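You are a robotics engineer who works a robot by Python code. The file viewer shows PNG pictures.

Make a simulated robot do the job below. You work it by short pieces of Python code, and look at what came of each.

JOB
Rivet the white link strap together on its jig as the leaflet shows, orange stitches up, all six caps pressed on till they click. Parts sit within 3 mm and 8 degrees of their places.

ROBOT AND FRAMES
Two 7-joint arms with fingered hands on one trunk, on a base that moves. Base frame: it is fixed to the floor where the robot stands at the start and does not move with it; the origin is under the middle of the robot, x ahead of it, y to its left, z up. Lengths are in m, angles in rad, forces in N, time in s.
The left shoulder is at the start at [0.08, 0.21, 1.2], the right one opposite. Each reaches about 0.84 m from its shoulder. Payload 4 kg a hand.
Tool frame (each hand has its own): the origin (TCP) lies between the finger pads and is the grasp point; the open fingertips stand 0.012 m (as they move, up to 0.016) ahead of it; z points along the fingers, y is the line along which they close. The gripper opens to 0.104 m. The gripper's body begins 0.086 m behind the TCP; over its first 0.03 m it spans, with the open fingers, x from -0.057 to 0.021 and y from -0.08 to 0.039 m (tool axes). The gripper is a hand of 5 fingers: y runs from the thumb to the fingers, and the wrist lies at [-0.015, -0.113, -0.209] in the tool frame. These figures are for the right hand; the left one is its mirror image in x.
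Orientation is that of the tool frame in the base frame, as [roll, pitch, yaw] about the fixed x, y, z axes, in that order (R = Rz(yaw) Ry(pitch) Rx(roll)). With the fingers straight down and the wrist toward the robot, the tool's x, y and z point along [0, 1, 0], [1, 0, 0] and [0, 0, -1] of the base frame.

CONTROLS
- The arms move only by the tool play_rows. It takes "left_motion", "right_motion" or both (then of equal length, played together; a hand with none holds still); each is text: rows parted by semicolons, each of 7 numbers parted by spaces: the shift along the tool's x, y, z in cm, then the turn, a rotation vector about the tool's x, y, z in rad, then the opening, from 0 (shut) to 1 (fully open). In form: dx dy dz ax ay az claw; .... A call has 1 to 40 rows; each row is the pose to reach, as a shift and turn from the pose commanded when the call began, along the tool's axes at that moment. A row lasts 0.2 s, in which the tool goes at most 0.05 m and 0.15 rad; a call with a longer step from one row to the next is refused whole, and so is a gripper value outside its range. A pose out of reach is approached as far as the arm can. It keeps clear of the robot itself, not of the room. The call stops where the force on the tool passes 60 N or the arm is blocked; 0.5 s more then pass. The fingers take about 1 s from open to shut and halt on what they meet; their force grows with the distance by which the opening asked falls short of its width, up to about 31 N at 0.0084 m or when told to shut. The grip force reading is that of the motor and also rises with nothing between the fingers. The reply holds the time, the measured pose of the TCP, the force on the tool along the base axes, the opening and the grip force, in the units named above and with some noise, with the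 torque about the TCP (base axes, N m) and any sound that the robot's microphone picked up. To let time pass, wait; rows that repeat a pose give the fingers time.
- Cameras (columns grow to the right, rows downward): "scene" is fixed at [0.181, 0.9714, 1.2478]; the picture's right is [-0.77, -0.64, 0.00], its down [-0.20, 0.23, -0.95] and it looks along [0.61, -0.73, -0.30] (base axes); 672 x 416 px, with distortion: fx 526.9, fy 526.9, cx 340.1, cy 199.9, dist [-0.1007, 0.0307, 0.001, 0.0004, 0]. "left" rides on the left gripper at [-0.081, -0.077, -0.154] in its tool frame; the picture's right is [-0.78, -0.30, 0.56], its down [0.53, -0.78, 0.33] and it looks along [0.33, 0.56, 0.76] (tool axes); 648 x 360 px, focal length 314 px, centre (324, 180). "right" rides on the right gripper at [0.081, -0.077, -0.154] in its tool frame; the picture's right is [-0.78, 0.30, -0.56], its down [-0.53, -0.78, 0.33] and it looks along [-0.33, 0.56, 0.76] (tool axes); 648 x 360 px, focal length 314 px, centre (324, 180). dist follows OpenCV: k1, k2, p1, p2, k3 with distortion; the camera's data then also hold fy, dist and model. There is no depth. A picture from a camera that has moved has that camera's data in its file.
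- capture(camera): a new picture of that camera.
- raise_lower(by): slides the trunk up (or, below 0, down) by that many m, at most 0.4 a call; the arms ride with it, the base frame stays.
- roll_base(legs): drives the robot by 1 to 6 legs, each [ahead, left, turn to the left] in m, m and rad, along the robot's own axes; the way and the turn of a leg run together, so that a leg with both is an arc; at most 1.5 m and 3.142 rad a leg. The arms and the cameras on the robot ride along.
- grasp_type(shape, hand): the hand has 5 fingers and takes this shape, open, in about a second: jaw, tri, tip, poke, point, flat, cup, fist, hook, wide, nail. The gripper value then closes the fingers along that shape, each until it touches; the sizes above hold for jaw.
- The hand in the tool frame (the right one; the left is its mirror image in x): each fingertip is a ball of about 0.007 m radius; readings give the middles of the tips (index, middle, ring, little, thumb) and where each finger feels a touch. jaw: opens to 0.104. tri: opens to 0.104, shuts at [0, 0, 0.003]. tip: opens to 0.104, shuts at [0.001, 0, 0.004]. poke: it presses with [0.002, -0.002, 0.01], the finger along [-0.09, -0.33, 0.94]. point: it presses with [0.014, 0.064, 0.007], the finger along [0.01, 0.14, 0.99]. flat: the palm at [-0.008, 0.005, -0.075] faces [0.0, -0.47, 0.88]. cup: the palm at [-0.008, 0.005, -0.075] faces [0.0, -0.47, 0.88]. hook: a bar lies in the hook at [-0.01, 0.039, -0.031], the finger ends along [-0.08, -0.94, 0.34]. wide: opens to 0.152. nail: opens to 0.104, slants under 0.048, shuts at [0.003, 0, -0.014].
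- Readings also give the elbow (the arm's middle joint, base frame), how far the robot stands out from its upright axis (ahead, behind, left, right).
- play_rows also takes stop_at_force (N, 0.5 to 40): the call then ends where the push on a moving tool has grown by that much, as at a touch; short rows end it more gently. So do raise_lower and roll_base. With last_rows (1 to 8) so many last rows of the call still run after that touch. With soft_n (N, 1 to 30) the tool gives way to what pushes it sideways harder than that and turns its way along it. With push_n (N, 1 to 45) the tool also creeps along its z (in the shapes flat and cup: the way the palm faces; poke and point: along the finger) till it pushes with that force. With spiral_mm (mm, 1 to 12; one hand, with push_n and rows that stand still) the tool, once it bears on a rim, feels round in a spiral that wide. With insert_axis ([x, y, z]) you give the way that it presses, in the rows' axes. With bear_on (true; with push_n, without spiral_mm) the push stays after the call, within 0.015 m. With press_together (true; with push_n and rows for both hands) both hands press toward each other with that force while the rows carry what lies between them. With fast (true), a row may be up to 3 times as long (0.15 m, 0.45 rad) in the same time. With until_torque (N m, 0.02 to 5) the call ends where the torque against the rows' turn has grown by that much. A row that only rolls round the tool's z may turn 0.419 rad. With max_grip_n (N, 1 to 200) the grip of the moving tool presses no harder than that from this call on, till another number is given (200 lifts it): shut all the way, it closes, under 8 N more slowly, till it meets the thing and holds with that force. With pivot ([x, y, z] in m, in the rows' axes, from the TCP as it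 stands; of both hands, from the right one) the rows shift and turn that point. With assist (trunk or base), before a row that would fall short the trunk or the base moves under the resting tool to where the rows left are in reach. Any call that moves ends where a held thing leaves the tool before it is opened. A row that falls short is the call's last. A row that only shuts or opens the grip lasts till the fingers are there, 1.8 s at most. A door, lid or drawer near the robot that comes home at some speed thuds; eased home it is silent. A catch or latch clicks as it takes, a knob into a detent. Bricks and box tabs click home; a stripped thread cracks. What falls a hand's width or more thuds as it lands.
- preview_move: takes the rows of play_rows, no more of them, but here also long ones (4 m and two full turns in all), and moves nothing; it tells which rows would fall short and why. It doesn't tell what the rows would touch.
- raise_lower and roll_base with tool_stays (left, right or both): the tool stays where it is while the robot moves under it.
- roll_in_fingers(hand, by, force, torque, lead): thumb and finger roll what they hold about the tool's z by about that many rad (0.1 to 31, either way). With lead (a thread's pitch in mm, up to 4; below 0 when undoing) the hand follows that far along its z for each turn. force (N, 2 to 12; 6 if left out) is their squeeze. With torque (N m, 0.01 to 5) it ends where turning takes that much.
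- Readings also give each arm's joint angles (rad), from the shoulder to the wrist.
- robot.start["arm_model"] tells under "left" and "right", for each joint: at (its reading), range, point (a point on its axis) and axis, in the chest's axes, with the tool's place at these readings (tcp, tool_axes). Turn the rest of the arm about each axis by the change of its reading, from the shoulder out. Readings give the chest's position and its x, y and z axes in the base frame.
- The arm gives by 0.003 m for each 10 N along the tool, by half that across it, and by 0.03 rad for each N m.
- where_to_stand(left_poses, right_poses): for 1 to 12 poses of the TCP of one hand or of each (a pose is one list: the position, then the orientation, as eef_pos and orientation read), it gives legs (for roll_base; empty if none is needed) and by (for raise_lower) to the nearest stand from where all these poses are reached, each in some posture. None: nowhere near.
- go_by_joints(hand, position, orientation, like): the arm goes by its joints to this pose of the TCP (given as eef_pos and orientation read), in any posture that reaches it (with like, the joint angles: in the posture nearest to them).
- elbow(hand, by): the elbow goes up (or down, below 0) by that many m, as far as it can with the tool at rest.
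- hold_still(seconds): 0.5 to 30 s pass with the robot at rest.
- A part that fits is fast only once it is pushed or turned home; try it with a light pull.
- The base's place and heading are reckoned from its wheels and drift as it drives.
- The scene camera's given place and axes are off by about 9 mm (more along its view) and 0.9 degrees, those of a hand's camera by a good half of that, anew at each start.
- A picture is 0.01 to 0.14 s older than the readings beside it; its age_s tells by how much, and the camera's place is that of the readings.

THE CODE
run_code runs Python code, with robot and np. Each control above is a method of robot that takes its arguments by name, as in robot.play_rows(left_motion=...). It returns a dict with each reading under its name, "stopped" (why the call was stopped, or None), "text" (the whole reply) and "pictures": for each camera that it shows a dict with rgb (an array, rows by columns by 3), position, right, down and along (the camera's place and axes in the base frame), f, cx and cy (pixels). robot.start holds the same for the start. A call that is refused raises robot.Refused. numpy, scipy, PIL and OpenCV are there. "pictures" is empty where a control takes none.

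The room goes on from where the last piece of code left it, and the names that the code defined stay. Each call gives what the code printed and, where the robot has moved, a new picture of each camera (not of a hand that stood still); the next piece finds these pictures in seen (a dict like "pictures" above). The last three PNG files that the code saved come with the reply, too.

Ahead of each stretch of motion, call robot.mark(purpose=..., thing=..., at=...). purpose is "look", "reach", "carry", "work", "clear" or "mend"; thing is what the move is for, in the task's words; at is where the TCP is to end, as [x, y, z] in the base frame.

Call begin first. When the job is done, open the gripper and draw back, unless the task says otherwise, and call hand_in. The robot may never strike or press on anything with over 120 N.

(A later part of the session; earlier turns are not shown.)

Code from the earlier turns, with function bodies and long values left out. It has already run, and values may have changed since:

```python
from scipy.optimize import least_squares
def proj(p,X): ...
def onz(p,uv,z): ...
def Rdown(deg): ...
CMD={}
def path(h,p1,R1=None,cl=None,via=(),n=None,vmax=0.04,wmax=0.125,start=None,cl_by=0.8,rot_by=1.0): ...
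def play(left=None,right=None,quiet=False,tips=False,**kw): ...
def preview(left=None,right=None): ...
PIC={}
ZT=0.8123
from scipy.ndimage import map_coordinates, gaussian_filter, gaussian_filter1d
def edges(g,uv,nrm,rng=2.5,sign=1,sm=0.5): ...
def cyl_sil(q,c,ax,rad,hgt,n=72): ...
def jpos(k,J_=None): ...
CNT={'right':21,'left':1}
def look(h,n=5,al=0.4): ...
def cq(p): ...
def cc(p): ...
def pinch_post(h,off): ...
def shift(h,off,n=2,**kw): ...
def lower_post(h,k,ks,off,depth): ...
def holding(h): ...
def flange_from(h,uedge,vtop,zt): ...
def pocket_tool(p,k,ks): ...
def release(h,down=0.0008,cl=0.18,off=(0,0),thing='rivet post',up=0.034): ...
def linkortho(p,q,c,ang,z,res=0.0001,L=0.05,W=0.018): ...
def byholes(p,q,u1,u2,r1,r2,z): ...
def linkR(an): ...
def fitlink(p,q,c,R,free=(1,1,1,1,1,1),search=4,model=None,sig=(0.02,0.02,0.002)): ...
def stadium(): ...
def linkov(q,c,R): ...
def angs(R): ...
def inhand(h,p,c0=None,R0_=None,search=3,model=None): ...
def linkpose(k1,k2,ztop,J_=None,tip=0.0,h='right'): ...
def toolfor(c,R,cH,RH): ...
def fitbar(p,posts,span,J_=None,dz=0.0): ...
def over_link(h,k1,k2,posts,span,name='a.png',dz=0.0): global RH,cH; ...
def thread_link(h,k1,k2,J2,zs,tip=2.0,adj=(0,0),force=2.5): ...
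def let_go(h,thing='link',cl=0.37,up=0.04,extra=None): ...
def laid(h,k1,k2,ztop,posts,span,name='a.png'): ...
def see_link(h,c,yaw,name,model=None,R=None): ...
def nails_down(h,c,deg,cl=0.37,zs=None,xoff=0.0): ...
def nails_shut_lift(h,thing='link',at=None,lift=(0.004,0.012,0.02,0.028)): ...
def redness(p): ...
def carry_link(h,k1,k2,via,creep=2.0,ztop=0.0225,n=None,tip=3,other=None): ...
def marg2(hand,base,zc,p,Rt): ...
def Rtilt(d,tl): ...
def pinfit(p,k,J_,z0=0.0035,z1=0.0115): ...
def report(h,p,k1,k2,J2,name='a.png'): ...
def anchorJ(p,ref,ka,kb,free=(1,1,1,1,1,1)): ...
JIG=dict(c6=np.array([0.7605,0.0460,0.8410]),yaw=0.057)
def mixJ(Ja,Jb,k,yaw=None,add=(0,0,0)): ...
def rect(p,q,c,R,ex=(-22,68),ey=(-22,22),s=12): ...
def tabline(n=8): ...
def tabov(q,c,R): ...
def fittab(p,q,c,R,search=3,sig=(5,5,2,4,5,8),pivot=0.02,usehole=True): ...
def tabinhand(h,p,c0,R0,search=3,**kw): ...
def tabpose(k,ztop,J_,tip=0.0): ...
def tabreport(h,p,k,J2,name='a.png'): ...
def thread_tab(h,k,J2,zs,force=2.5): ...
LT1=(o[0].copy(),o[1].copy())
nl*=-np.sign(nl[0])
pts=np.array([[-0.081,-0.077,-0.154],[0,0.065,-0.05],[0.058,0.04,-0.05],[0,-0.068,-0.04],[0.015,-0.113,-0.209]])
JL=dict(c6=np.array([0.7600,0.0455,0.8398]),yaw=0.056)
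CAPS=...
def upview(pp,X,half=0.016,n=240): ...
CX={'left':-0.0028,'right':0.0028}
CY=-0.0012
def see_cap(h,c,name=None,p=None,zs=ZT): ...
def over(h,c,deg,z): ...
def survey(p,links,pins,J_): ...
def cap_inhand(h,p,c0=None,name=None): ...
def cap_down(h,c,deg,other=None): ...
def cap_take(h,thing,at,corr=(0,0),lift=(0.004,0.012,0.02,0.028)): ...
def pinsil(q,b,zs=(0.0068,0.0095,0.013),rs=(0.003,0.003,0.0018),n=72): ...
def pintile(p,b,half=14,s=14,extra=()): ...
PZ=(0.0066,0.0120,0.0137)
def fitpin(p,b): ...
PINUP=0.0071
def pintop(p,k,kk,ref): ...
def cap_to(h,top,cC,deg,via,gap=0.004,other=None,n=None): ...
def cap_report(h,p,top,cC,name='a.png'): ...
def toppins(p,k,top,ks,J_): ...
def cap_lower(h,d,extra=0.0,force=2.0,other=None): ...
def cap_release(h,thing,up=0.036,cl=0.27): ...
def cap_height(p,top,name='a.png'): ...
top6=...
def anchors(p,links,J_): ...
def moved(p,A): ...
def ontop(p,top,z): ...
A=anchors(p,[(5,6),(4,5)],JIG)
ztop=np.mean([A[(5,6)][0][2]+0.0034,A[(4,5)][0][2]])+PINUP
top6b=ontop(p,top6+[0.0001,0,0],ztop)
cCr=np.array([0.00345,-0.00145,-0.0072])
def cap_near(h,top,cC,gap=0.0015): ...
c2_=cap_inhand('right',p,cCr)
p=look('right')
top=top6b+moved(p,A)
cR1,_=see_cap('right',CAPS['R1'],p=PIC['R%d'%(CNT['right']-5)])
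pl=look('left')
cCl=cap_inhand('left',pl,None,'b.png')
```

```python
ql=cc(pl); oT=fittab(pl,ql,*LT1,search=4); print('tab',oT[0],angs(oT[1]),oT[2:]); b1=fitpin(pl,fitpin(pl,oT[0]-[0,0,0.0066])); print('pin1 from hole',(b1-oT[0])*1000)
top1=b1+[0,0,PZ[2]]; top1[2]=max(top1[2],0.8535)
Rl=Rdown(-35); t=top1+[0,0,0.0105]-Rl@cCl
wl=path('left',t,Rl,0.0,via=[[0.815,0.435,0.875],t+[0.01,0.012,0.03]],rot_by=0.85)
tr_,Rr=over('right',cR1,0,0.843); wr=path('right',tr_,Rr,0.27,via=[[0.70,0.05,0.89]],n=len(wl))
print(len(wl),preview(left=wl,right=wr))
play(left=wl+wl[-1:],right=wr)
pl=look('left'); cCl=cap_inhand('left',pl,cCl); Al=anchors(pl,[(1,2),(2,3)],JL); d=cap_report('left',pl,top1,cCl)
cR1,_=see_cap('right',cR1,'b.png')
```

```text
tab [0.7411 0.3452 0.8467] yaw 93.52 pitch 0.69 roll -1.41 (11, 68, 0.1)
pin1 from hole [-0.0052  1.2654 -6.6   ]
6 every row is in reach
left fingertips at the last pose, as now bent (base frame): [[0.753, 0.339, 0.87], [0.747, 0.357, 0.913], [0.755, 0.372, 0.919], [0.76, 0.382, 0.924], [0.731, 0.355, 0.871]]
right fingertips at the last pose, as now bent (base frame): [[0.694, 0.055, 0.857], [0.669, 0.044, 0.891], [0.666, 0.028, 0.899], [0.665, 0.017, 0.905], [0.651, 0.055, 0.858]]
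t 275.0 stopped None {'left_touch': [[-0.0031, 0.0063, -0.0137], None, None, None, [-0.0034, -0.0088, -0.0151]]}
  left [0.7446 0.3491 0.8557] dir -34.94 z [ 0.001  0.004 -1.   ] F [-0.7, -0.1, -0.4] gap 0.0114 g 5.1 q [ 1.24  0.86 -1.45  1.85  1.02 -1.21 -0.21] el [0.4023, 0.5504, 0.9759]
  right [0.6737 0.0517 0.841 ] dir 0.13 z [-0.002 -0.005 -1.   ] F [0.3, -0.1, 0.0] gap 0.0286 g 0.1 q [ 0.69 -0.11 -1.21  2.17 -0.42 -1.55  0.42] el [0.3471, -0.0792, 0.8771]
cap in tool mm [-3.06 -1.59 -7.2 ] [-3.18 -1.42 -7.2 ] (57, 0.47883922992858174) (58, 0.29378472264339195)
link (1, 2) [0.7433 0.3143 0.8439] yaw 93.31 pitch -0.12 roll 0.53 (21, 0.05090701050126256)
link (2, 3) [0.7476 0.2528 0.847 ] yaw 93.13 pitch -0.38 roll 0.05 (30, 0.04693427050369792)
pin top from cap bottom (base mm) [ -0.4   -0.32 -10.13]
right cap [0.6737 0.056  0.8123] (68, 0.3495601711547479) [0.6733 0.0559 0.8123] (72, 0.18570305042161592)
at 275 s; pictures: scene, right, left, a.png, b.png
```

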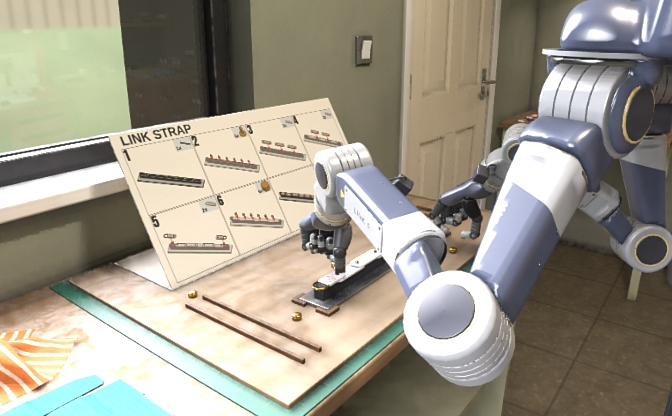

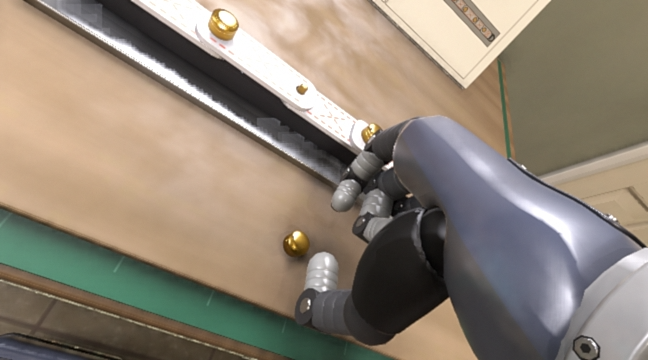

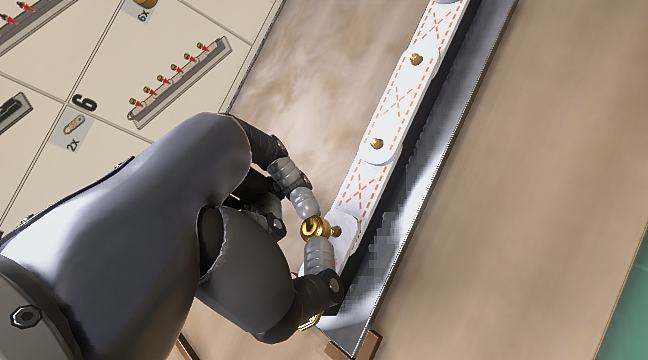

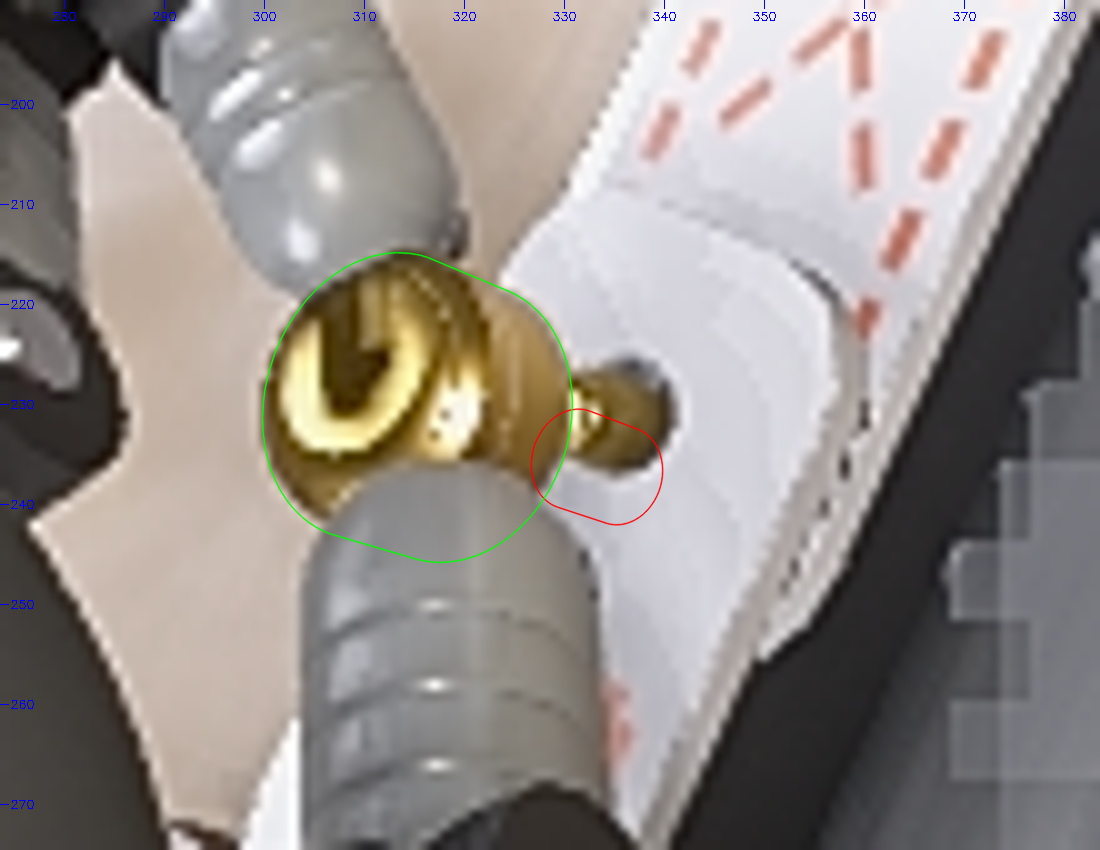

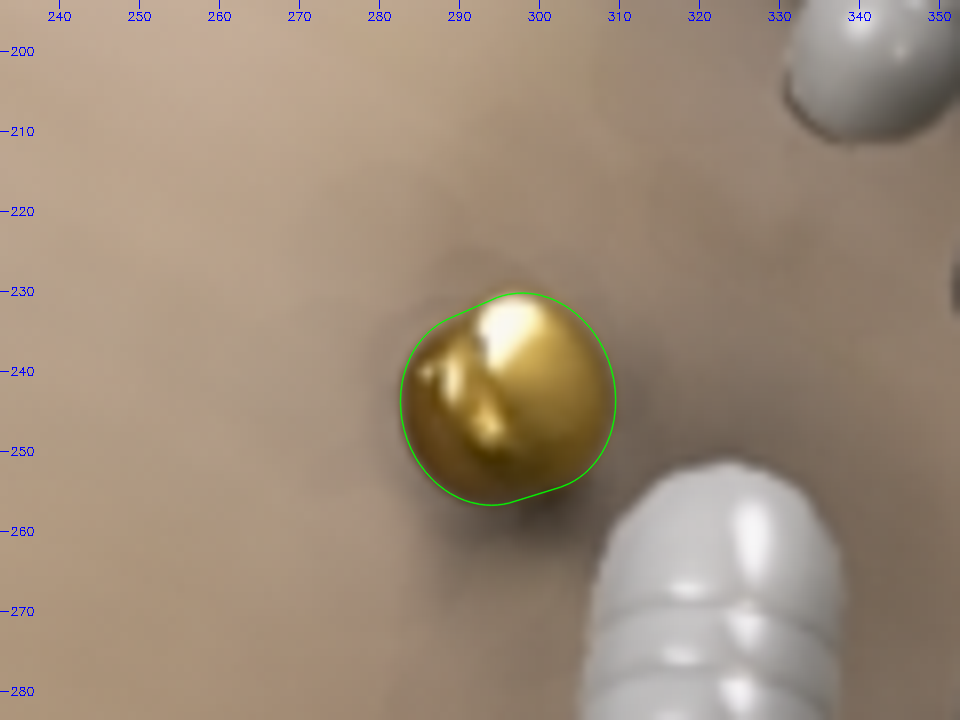

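```python
def pin_under(h,p,top,cC):
    """pin's top from the part of its outline that the held cap leaves free"""
    q=cc(p); im=np.asarray(p['rgb'],float); g=gaussian_filter((im[...,0]-im[...,2])/(im[...,0]+25)*160,0.3); P0,Rt=CMD[h]; b=top-[0,0,PZ[2]]
    cs,cn,_=cyl_sil(q,P0+Rt@cC,-Rt[:,2],0.008,0.0075); free=lambda uv:((uv[:,None,:]-cs[None])*cn[None]).sum(2).max(1)>1.8
    for it in range(4):
        uv,N=pinsil(q,b,PZ); 
        side=proj(q,b+[0,0,PZ[0]])[0]-proj(q,b+[0,0,PZ[2]])[0]; side/=np.linalg.norm(side)
        E_,st=edges(g,uv,N,(3,2,1.5,1.5)[it],-1); m=(st>5)&free(uv)&(N@side>-0.15)
        so=least_squares(lambda v:((E_-pinsil(q,b+[v[0]*1e-3,v[1]*1e-3,0],PZ)[0])*N).sum(1)[m],[0,0],loss='cauchy',f_scale=0.35); b=b+[so.x[0]*1e-3,so.x[1]*1e-3,0]
    print('pin',b+[0,0,PZ[2]],int(m.sum()),round(float(np.median(np.abs(so.fun))),2)); return b+[0,0,PZ[2]]
def topz(A): return np.mean([v[0][2]+(0.0034 if kk[0]%2 else 0) for kk,v in A.items()])+PINUP
hl=Al[(1,2)][0]+Al[(1,2)][1]@[0.03,0,0]; print('hole',hl)
top1b=pin_under('left',pl,np.r_[hl[:2],topz(Al)],cCl); d=cap_report('left',pl,top1b,cCl,'b.png')
def near_rows(h,top,cC,gap=0.0012):
    P0,Rt=CMD[h]; t=top+[0,0,gap]-Rt@cC; print('step',((t-P0)*1000).round(2)); dz=t[2]-P0[2]
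    return [(np.r_[P0[:2]+(t-P0)[:2]*a,P0[2]+dz*b],Rt,0.0) for a,b in ((0.7,0.25),(1,0.6),(1,0.9),(1,1),(1,1))]
def down_rows(h,c,deg):
    t,Rt=over(h,c,deg,ZT-0.0072+0.003); P0=CMD[h][0]; w=path(h,t,Rt,0.27,via=[[t[0],t[1],P0[2]-0.012]],n=4); return w+w[-1:]
if np.linalg.norm((top1b-hl)[:2])<0.0016:
    play(left=near_rows('left',top1b,cCl),right=down_rows('right',cR1,0))
    pl=look('left'); c2_=cap_inhand('left',pl,cCl); top=top1b+moved(pl,Al); d=cap_report('left',pl,top,cCl)
    p=look('right'); cr_=cap_inhand('right',p,[CX['right'],CY,CMD['right'][0][2]-ZT])
```

```text
hole [0.7416 0.3442 0.8439]
pin [0.7422 0.3435 0.8543] 37 0.19
pin top from cap bottom (base mm) [ 0.76 -3.35 -9.62]
step [ 0.76 -3.35 -8.42]
t 276.2 stopped None {'left_touch': [[-0.0036, 0.0061, -0.0139], None, None, None, [-0.0023, -0.0089, -0.0149]]}
  left [0.7455 0.3449 0.8472] dir -34.94 z [-0.001  0.005 -1.   ] F [-0.1, 0.2, 0.2] gap 0.0114 g 4.3 q [ 1.24  0.83 -1.47  1.84  0.99 -1.19 -0.21] el [0.4044, 0.5489, 0.9693]
  right [0.6729 0.0553 0.8097] dir 0.13 z [-0.003 -0.003 -1.   ] F [0.3, 0.7, 0.0] gap 0.0286 g 0.0 q [ 0.64 -0.26 -1.07  2.1  -0.48 -1.36  0.35] el [0.3048, -0.0568, 0.8861]
cap in tool mm [-3.15 -1.77 -7.2 ] [-3.15 -1.43 -7.2 ] (56, 0.3978089299353398) (59, 0.20262286211976596)
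anchors moved [[-0.19, 0.98, 0.48], [-0.32, 1.02, 0.58]]
pin top from cap bottom (base mm) [-0.51  0.94 -0.18]
cap in tool mm [ 1.92 -0.78 -4.11] [ 2.31 -1.24 -4.11] (60, 0.2065979005974818) (69, 0.28788206687745055)
at 276 s; pictures: scene, right, left, b.png, a.png
```

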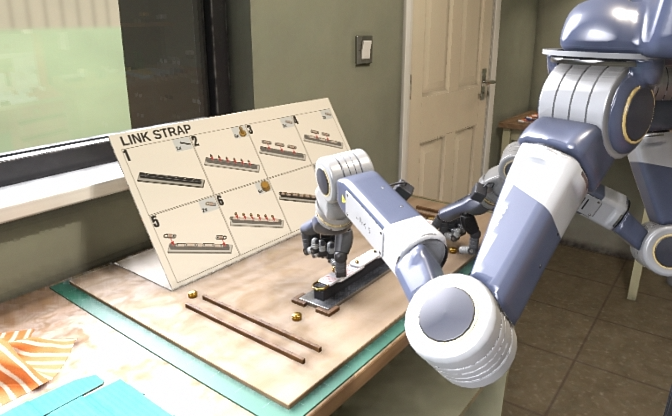

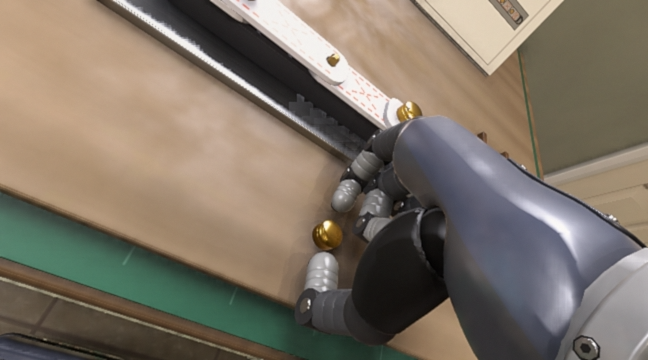

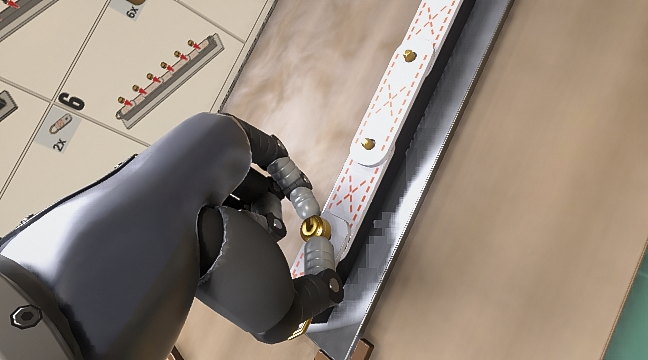

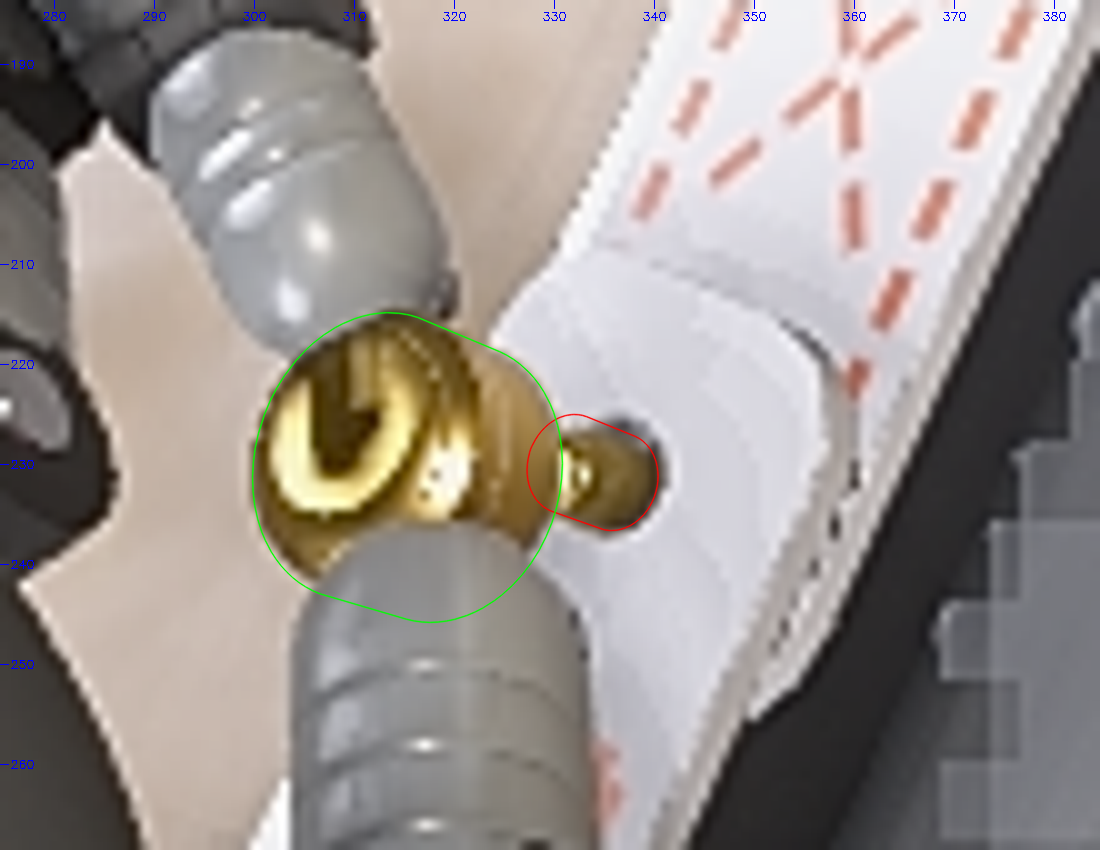

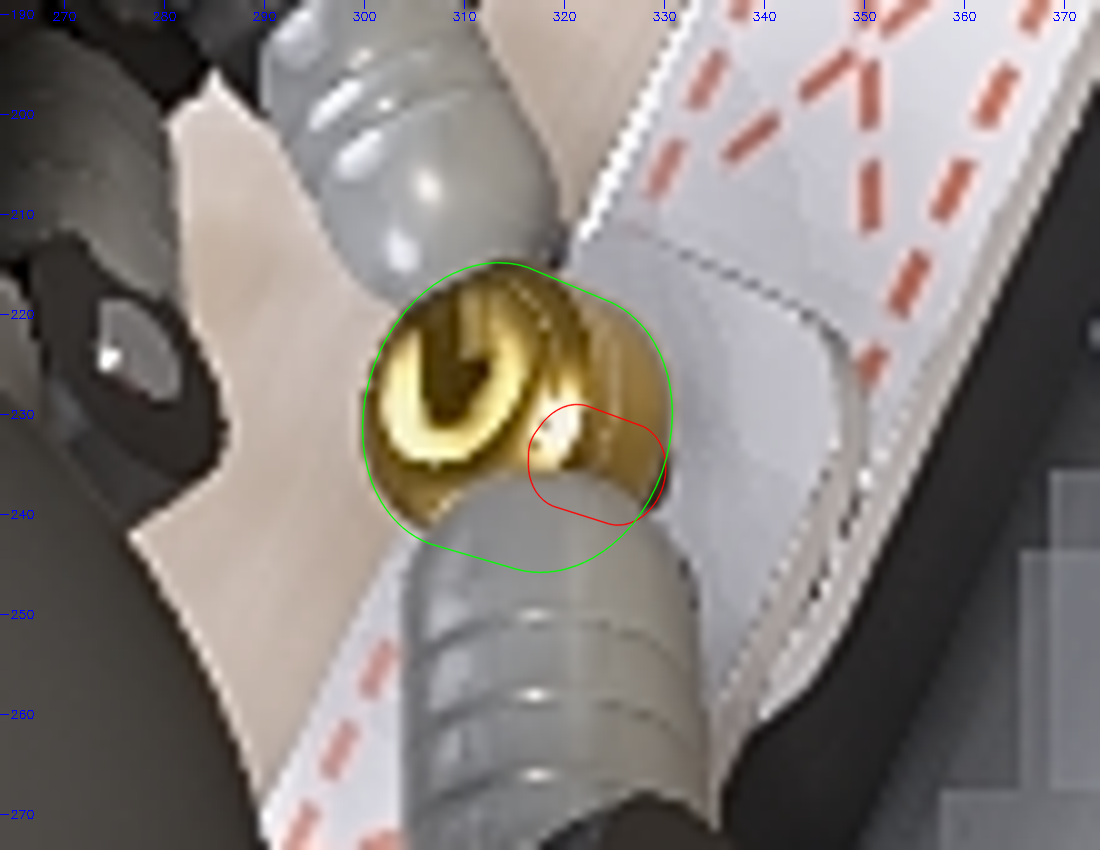

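```python
def cap_lower(h,d,depth=0.0056,force=2.5):
    P0,Rt=CMD[h]; tot=-d[2]+depth; n=int(np.ceil(tot/0.0015)); w=[(P0+[d[0],d[1],min(0,d[2]+0.0008)],Rt,0.0)]; z0=-w[0][0][2]+P0[2]
    w+=[(P0+[d[0],d[1],-z0-(tot-z0)*k/n],Rt,0.0) for k in range(1,n+1)]
    r=play(**{h:w+w[-1:]},stop_at_force=force,tips=True); print('went down %.1f of %.1f mm'%((P0[2]-CMD[h][0][2])*1e3,tot*1e3))
    if 'sound' in r['text'] or 'click' in r['text']: print(r['text'])
    return r
r=cap_lower('left',np.array([-0.0004,0.0008,-0.0004]))
pl=look('left'); c2_=cap_inhand('left',pl,cCl); top=top1b+moved(pl,Al); d=cap_report('left',pl,top,c2_)
```

```text
t 277.8 stopped stopped in row 5 (left hand): the force on the tool changed by as much as was asked; the commanded pose now lies on the row's line, as far along as the tool got {'left_touch': [[-0.0045, 0.0064, -0.0139], None, None, None, [-0.0032, -0.0088, -0.015]]}
  left [0.7464 0.3461 0.8456] dir -34.94 z [-0.001  0.005 -1.   ] F [0.5, 0.2, 0.5] gap 0.0116 g 5.0 q [ 1.24  0.83 -1.47  1.84  0.99 -1.19 -0.22] el [0.4016, 0.5477, 0.9674]
    [[-0.0045, 0.0113, -0.0139], [0.008, -0.0027, -0.0564], [0.025, -0.0041, -0.0627], [0.0366, -0.0059, -0.0686], [-0.0029, -0.0143, -0.0148]]
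went down 2.2 of 6.0 mm
cap in tool mm [-3.01 -1.22 -7.2 ] [-3.15 -1.11 -7.2 ] (57, 0.37651628294495365) (58, 0.2775173950154841)
anchors moved [[0.41, 1.48, -0.46], [0.38, 1.51, -0.55]]
pin top from cap bottom (base mm) [-1.16  0.83  0.99]
at 278 s; pictures: scene, a.png
```

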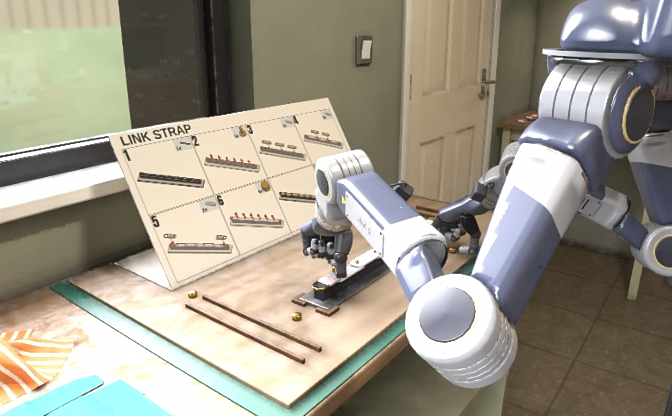

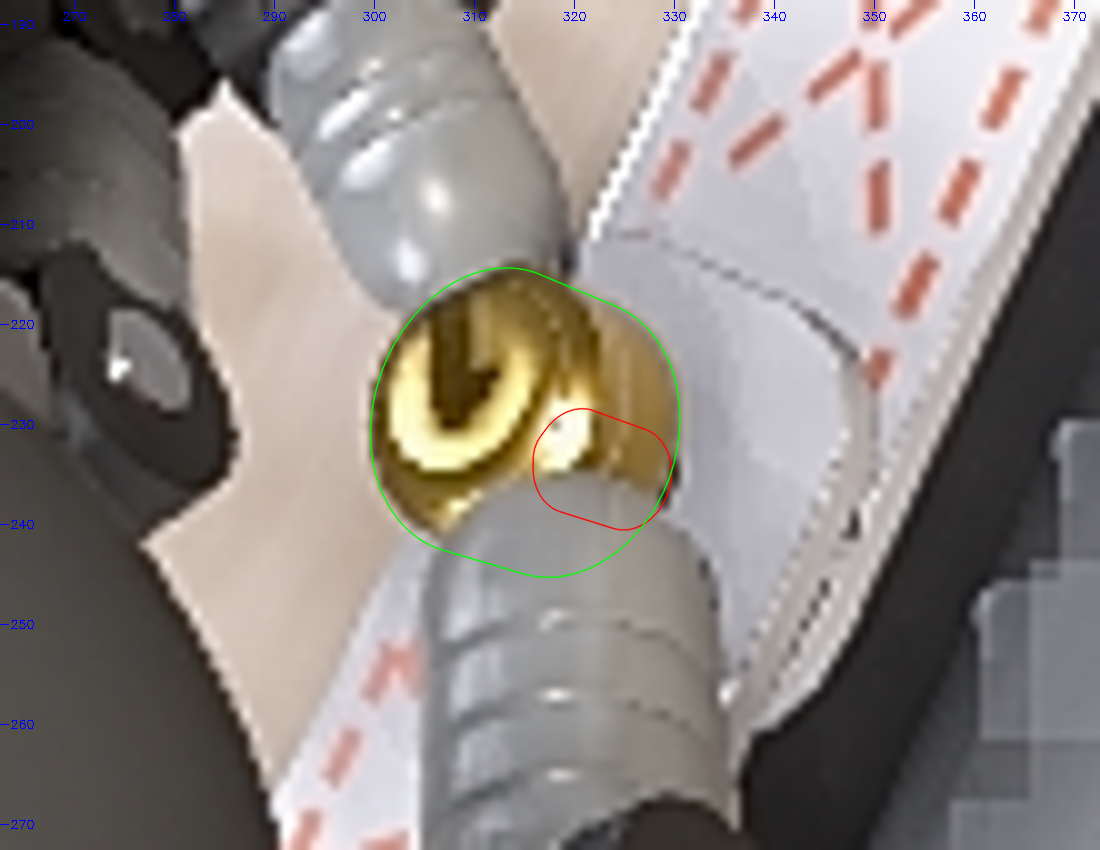

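```python
P0,Rt=CMD['left']; t=P0+[-0.0013,0.0010,0.0002]
play(left=[((P0+t)/2+[0,0,0.0002],Rt,0.0),(t,Rt,0.0),(t,Rt,0.0)])
pl=look('left'); c2_=cap_inhand('left',pl,cCl); top=top1b+moved(pl,Al); d=cap_report('left',pl,top,c2_)
if np.linalg.norm(d[:2]+[0,0.0002])<0.0008:
    r=cap_lower('left',np.array([0,0,min(d[2],0.0)]))
    pl=look('left'); c2_=cap_inhand('left',pl,cCl); top=top1b+moved(pl,Al); d=cap_report('left',pl,top,c2_)
```

```text
t 278.5 stopped None {'left_touch': [[-0.0036, 0.0067, -0.0137], None, None, None, [-0.0025, -0.0087, -0.0154]]}
  left [0.7445 0.3463 0.8455] dir -34.94 z [ 0.001  0.004 -1.   ] F [0.3, 0.9, -1.0] gap 0.0115 g 4.4 q [ 1.24  0.83 -1.47  1.84  0.99 -1.19 -0.22] el [0.3977, 0.5482, 0.969]
cap in tool mm [-3.39 -1.34 -7.2 ] [-3.56 -1.31 -7.2 ] (55, 0.2927372644227061) (57, 0.20821742231382345)
anchors moved [[0.68, 1.34, -0.45], [0.62, 1.66, -0.45]]
pin top from cap bottom (base mm) [1.08 0.69 1.01]
at 279 s; pictures: scene, a.png
```

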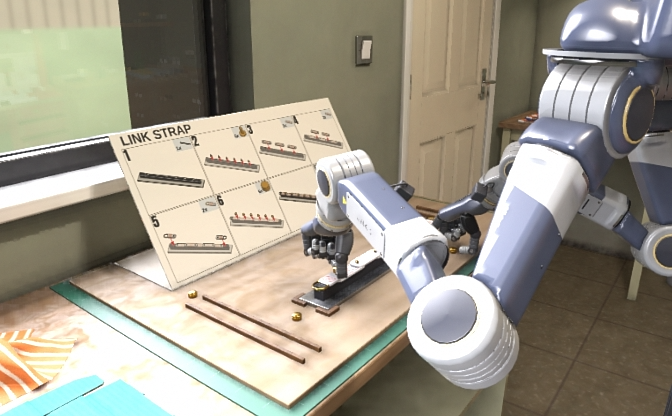

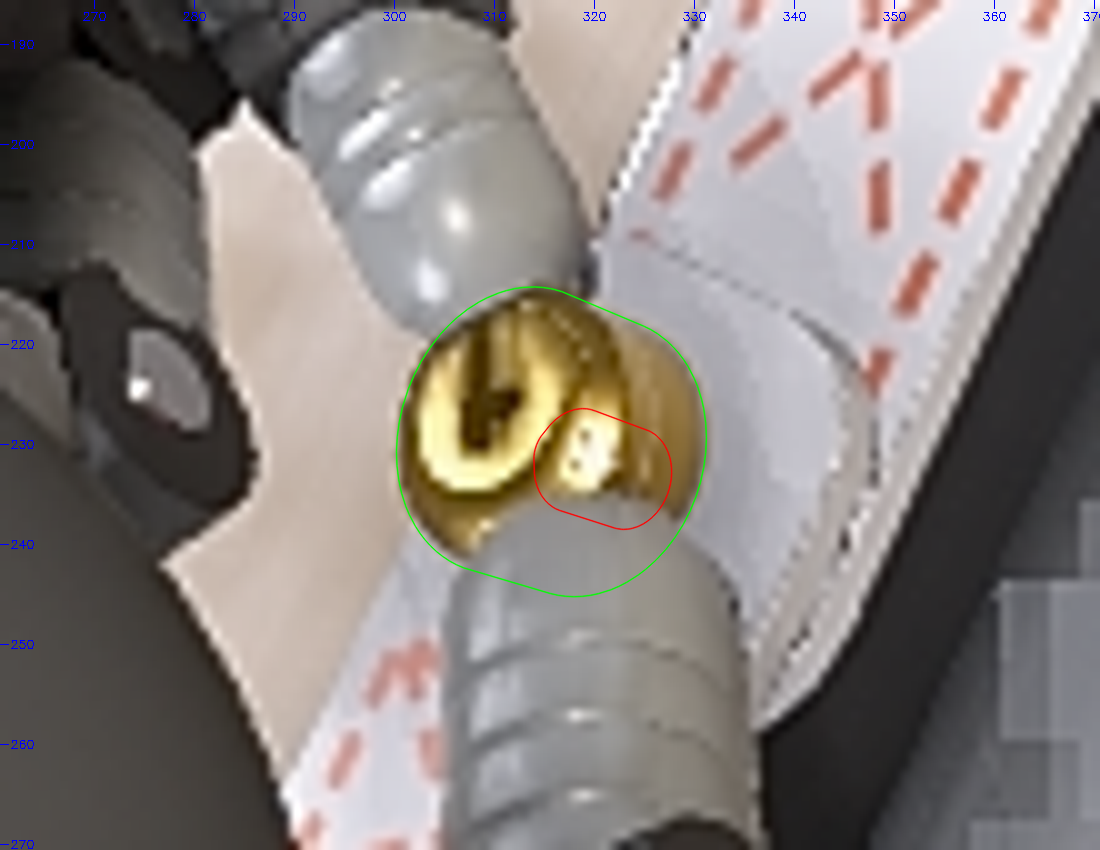

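```python
r=cap_lower('left',np.array([0.0005,0.0009,0.0]),depth=0.005)
pl=look('left'); c2_=cap_inhand('left',pl,cCl); top=top1b+moved(pl,Al); d=cap_report('left',pl,top,c2_)
```

```text
t 279.9 stopped None {'left_touch': [[-0.0037, 0.0072, -0.0141], None, None, None, [-0.0027, -0.0084, -0.0149]]}
  left [0.7456 0.3487 0.8427] dir -34.94 z [ 0.001  0.004 -1.   ] F [-0.7, 0.3, 2.6] gap 0.0116 g 4.7 q [ 1.25  0.82 -1.48  1.83  0.99 -1.18 -0.23] el [0.3966, 0.5478, 0.9656]
    [[-0.0045, 0.0113, -0.0139], [0.008, -0.0027, -0.0564], [0.025, -0.0041, -0.0627], [0.0366, -0.0059, -0.0686], [-0.0029, -0.0143, -0.0148]]
went down 5.0 of 5.0 mm
cap in tool mm [-3.06 -0.78 -7.2 ] [-3.2  -0.74 -7.2 ] (57, 0.3194548719527315) (59, 0.11194746471392389)
anchors moved [[1.0, 1.0, -0.99], [0.91, 1.3, -0.99]]
pin top from cap bottom (base mm) [ 0.07 -0.71  5.22]
at 280 s; pictures: scene, left, a.png
```

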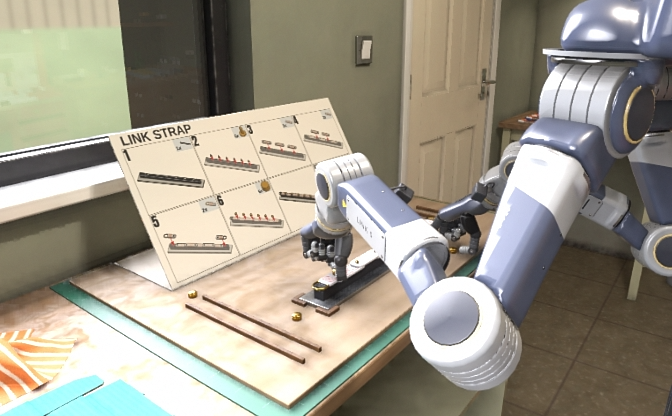

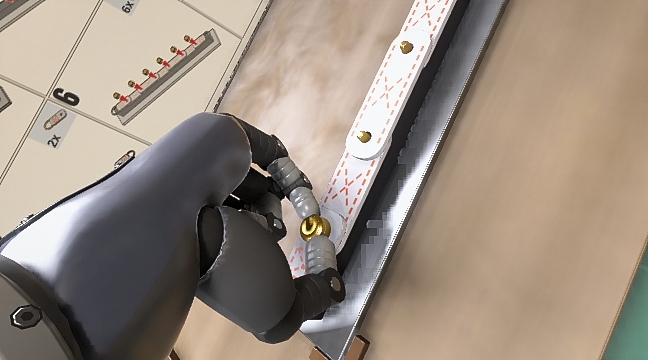

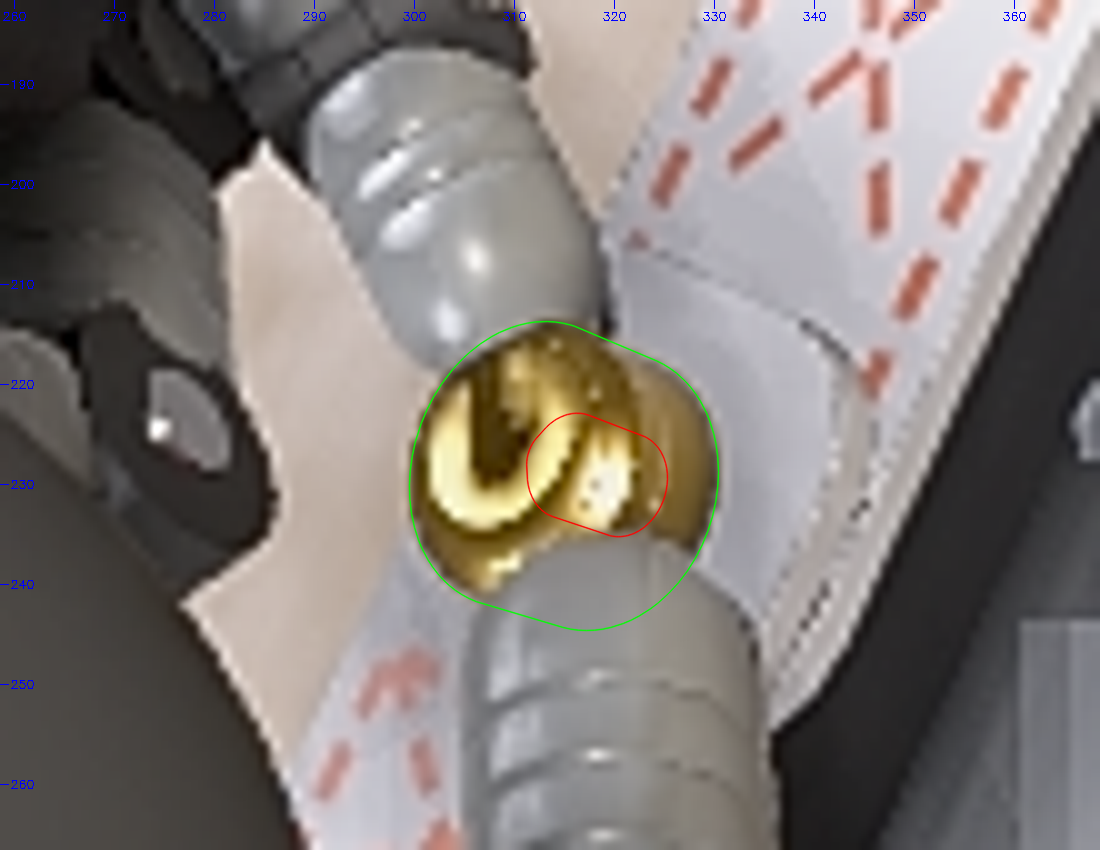

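```python
cap_release('left','cap on post 1')
pl=look('left'); top=top1b+moved(pl,Al); c=cap_height(pl,top); pC1=pl
robot.mark(purpose='reach',thing='cap for post 5',at=[0.674,0.054,0.805])
ok=cap_take('right','cap for post 5',jpos(5)+[0,0,0.002],corr=(-0.0006,0.0),lift=(0.004,0.012,0.02))
p=look('right'); cCr=cap_inhand('right',p,None,'b.png')
cL3=np.array([0.9262,0.5186,ZT]); tl_,Rl=over('left',cL3,62,0.843)
wl=path('left',tl_,Rl,0.27,via=[[0.80,0.40,0.90],tl_+[-0.01,-0.01,0.05]])
print(len(wl),preview(left=wl)); print('leaflet gap',np.min([[(P+R@x-[0.970,0.532,0.812])@nl for x in pts] for P,R,_ in wl+[(tl_-[0,0,0.038],Rl,0)]],0))
```

```text
t 282.3 stopped None {}
  left [0.7464 0.3475 0.8752] dir -34.94 z [-0.001  0.005 -1.   ] F [-0.3, -0.3, -0.1] gap 0.0288 g 0.1 q [ 1.21  0.89 -1.4   1.87  1.04 -1.26 -0.18] el [0.4146, 0.5556, 0.9815]
anchors moved [[1.04, 0.75, -0.08], [0.94, 1.08, -0.08]]
cap: gap under it 2.23 mm, sideways 0.72 mm (72, 0.10781893623519656)
t 283.7 stopped None {'right_touch': [[0.0057, 0.0173, -0.0068], None, None, None, None]}
  right [0.674  0.0531 0.8041] dir 0.07 z [ 0.005 -0.005 -1.   ] F [0.1, 0.3, 3.5] gap 0.029 g 0.1 q [ 0.64 -0.28 -1.05  2.1  -0.48 -1.33  0.34] el [0.3013, -0.0541, 0.8878]
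t 284.8 stopped None {'right_touch': [[0.0049, 0.0093, -0.0079], None, None, None, [0.0023, -0.0092, -0.0138]]}
  right [0.6748 0.0534 0.8068] dir 0.07 z [ 0.005 -0.005 -1.   ] F [0.8, 0.4, 3.3] gap 0.013 g 4.8 q [ 0.64 -0.28 -1.05  2.1  -0.48 -1.33  0.34] el [0.302, -0.0535, 0.8875]
    [[0.0032, 0.012, -0.0131], [-0.0093, -0.0045, -0.0486], [-0.0258, -0.0071, -0.0559], [-0.0357, -0.0081, -0.062], [0.0025, -0.0162, -0.0154]]
t 285.9 stopped None {'right_touch': [[0.0039, 0.0071, -0.0136], None, None, None, [0.0025, -0.0088, -0.0137]]}
  right [0.672  0.0536 0.8236] dir 0.07 z [-0.002 -0.003 -1.   ] F [0.5, 1.2, -0.4] gap 0.011 g 5.2 q [ 0.65 -0.22 -1.12  2.14 -0.47 -1.43  0.37] el [0.319, -0.0604, 0.8807]
    [[0.0019, 0.0121, -0.0145], [-0.0086, -0.0032, -0.0561], [-0.0249, -0.0054, -0.0635], [-0.0361, -0.006, -0.0685], [0.003, -0.0135, -0.0151]]
cap in tool mm [ 2.91 -1.92 -7.2 ] [ 3.06 -1.62 -7.2 ] (40, 0.20746091990701362) (59, 0.32014890255550527)
19 every row is in reach
left fingertips at the last pose, as now bent (base frame): [[0.935, 0.539, 0.857], [0.914, 0.522, 0.89], [0.898, 0.527, 0.899], [0.888, 0.532, 0.905], [0.915, 0.502, 0.858]]
leaflet gap [0.0872 0.0319 0.0864 0.0874 0.2019]
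at 286 s; pictures: scene, right, left, a.png, b.png
```

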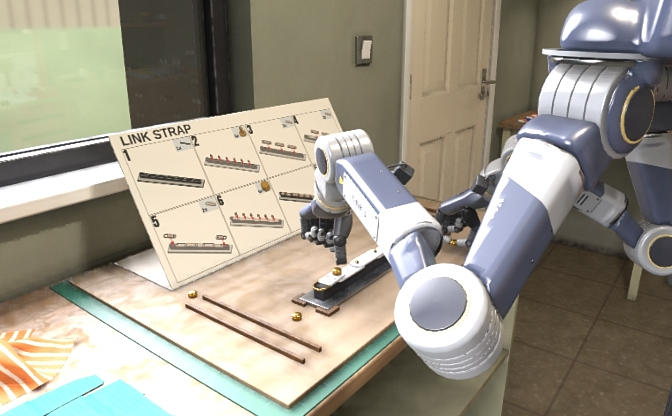

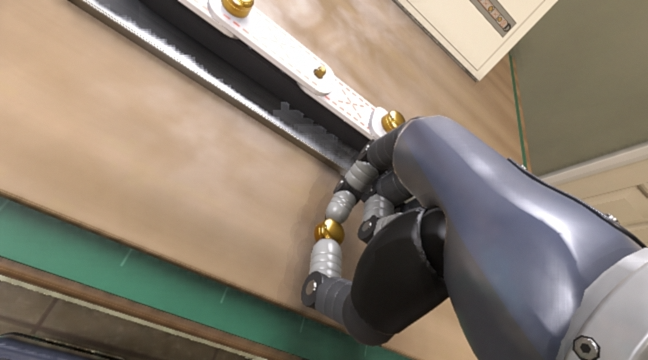

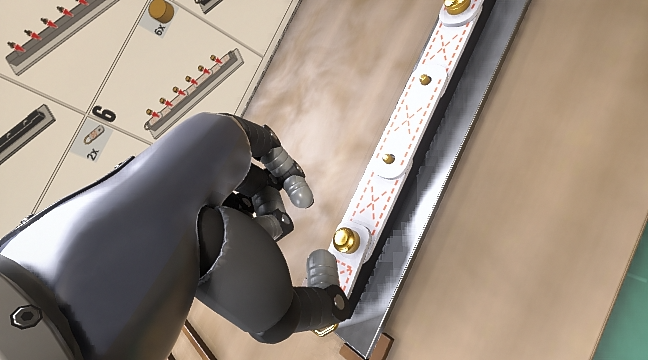

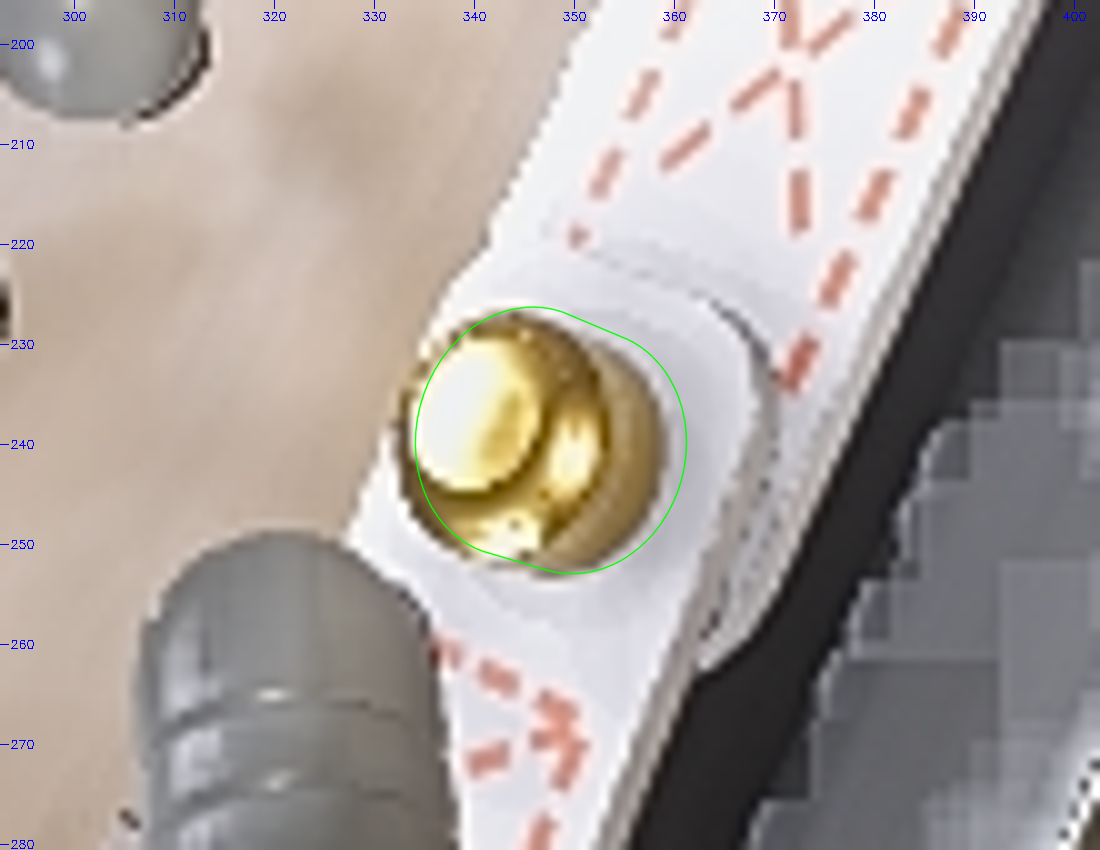

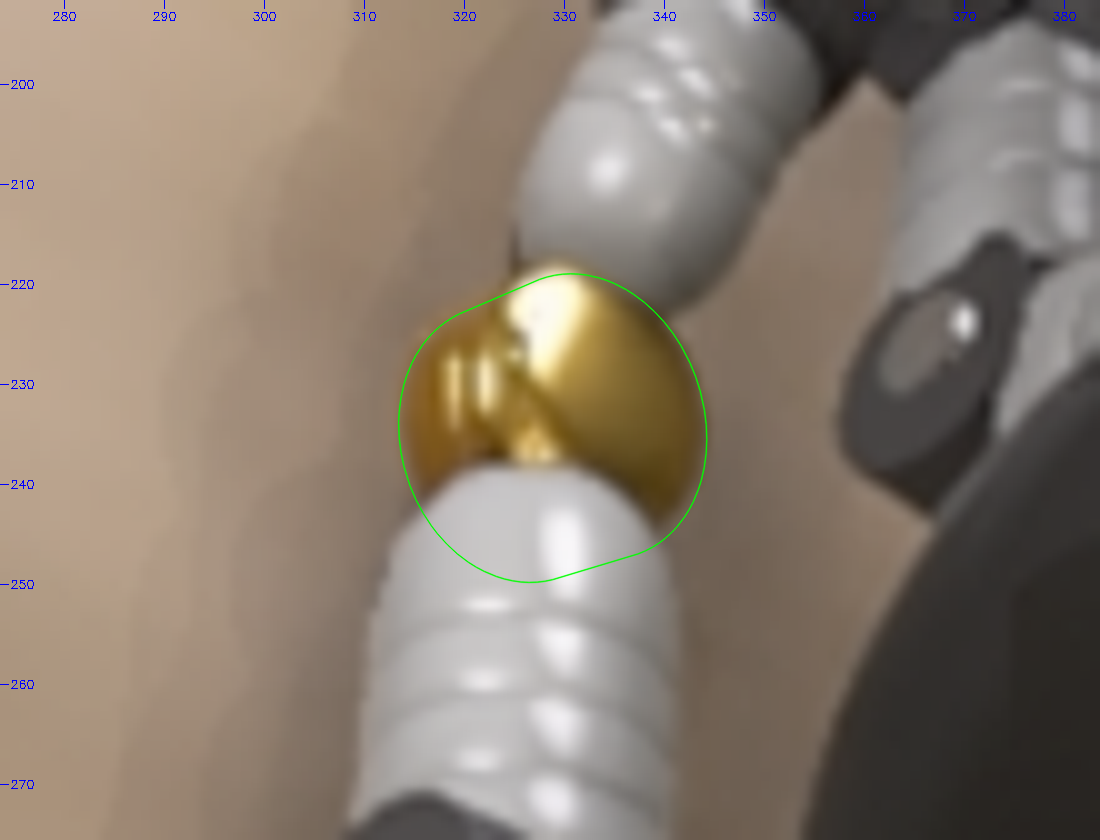

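```python
cCr=np.array([0.0031,-0.0014,-0.0072]); top5=np.array([0.7578,0.1068,0.8548]); Rt=Rdown(15); t=top5+[0,0,0.0105]-Rt@cCr
wr=path('right',t,Rt,0.0,via=[[0.672,0.058,0.89],t+[-0.012,-0.005,0.035]],n=12)
robot.mark(purpose='carry',thing='cap for post 5',at=[float(v) for v in t])
play(left=wl+wl[-1:],right=wr)
p=look('right'); c2_=cap_inhand('right',p,cCr); A=anchors(p,[(4,5),(3,4)],JIG); hl=A[(4,5)][0]+A[(4,5)][1]@[-0.03,0,0]; print('hole',hl)
top5b=pin_under('right',p,np.r_[hl[:2],topz(A)],cCr); d=cap_report('right',p,top5b,cCr)
cL3,pl=see_cap('left',cL3,'b.png')
```

```text
t 290.1 stopped None {'right_touch': [[0.0035, 0.0078, -0.0108], None, None, None, [0.0029, -0.0091, -0.0132]]}
  left [0.9229 0.5209 0.845 ] dir 61.95 z [ 0.006  0.001 -1.   ] F [0.5, -0.7, -0.6] gap 0.0288 g 0.1 q [ 0.56  1.08 -1.07  0.96  0.27 -1.44  1.28] el [0.561, 0.4965, 1.0185]
  right [0.7608 0.1036 0.8542] dir 15.02 z [-0.002 -0.002 -1.   ] F [-0.5, -0.9, -0.3] gap 0.0112 g 5.1 q [ 0.4   0.5  -1.07  1.88  0.12 -1.55  0.58] el [0.5127, -0.1486, 0.9028]
cap in tool mm [ 3.86 -1.54 -7.2 ] [ 3.2  -2.11 -7.2 ] (38, 0.2026161645175117) (60, 0.4501778233378515)
link (4, 5) [0.7551 0.1365 0.8497] yaw 92.54 pitch -0.00 roll 0.70 (28, 0.05050948954550449)
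link (3, 4) [0.7517 0.1957 0.8462] yaw 93.79 pitch 1.16 roll 1.03 (24, 0.10057595443745981)
hole [0.7564 0.1065 0.8497]
pin [0.7565 0.1068 0.8567] 35 0.2
pin top from cap bottom (base mm) [-1.5   0.3  -7.28]
left cap [0.9257 0.5186 0.8123] (72, 0.2019920470857613) [0.9258 0.5185 0.8123] (72, 0.20447547035087063)
at 290 s; pictures: scene, right, left, a.png, b.png
```

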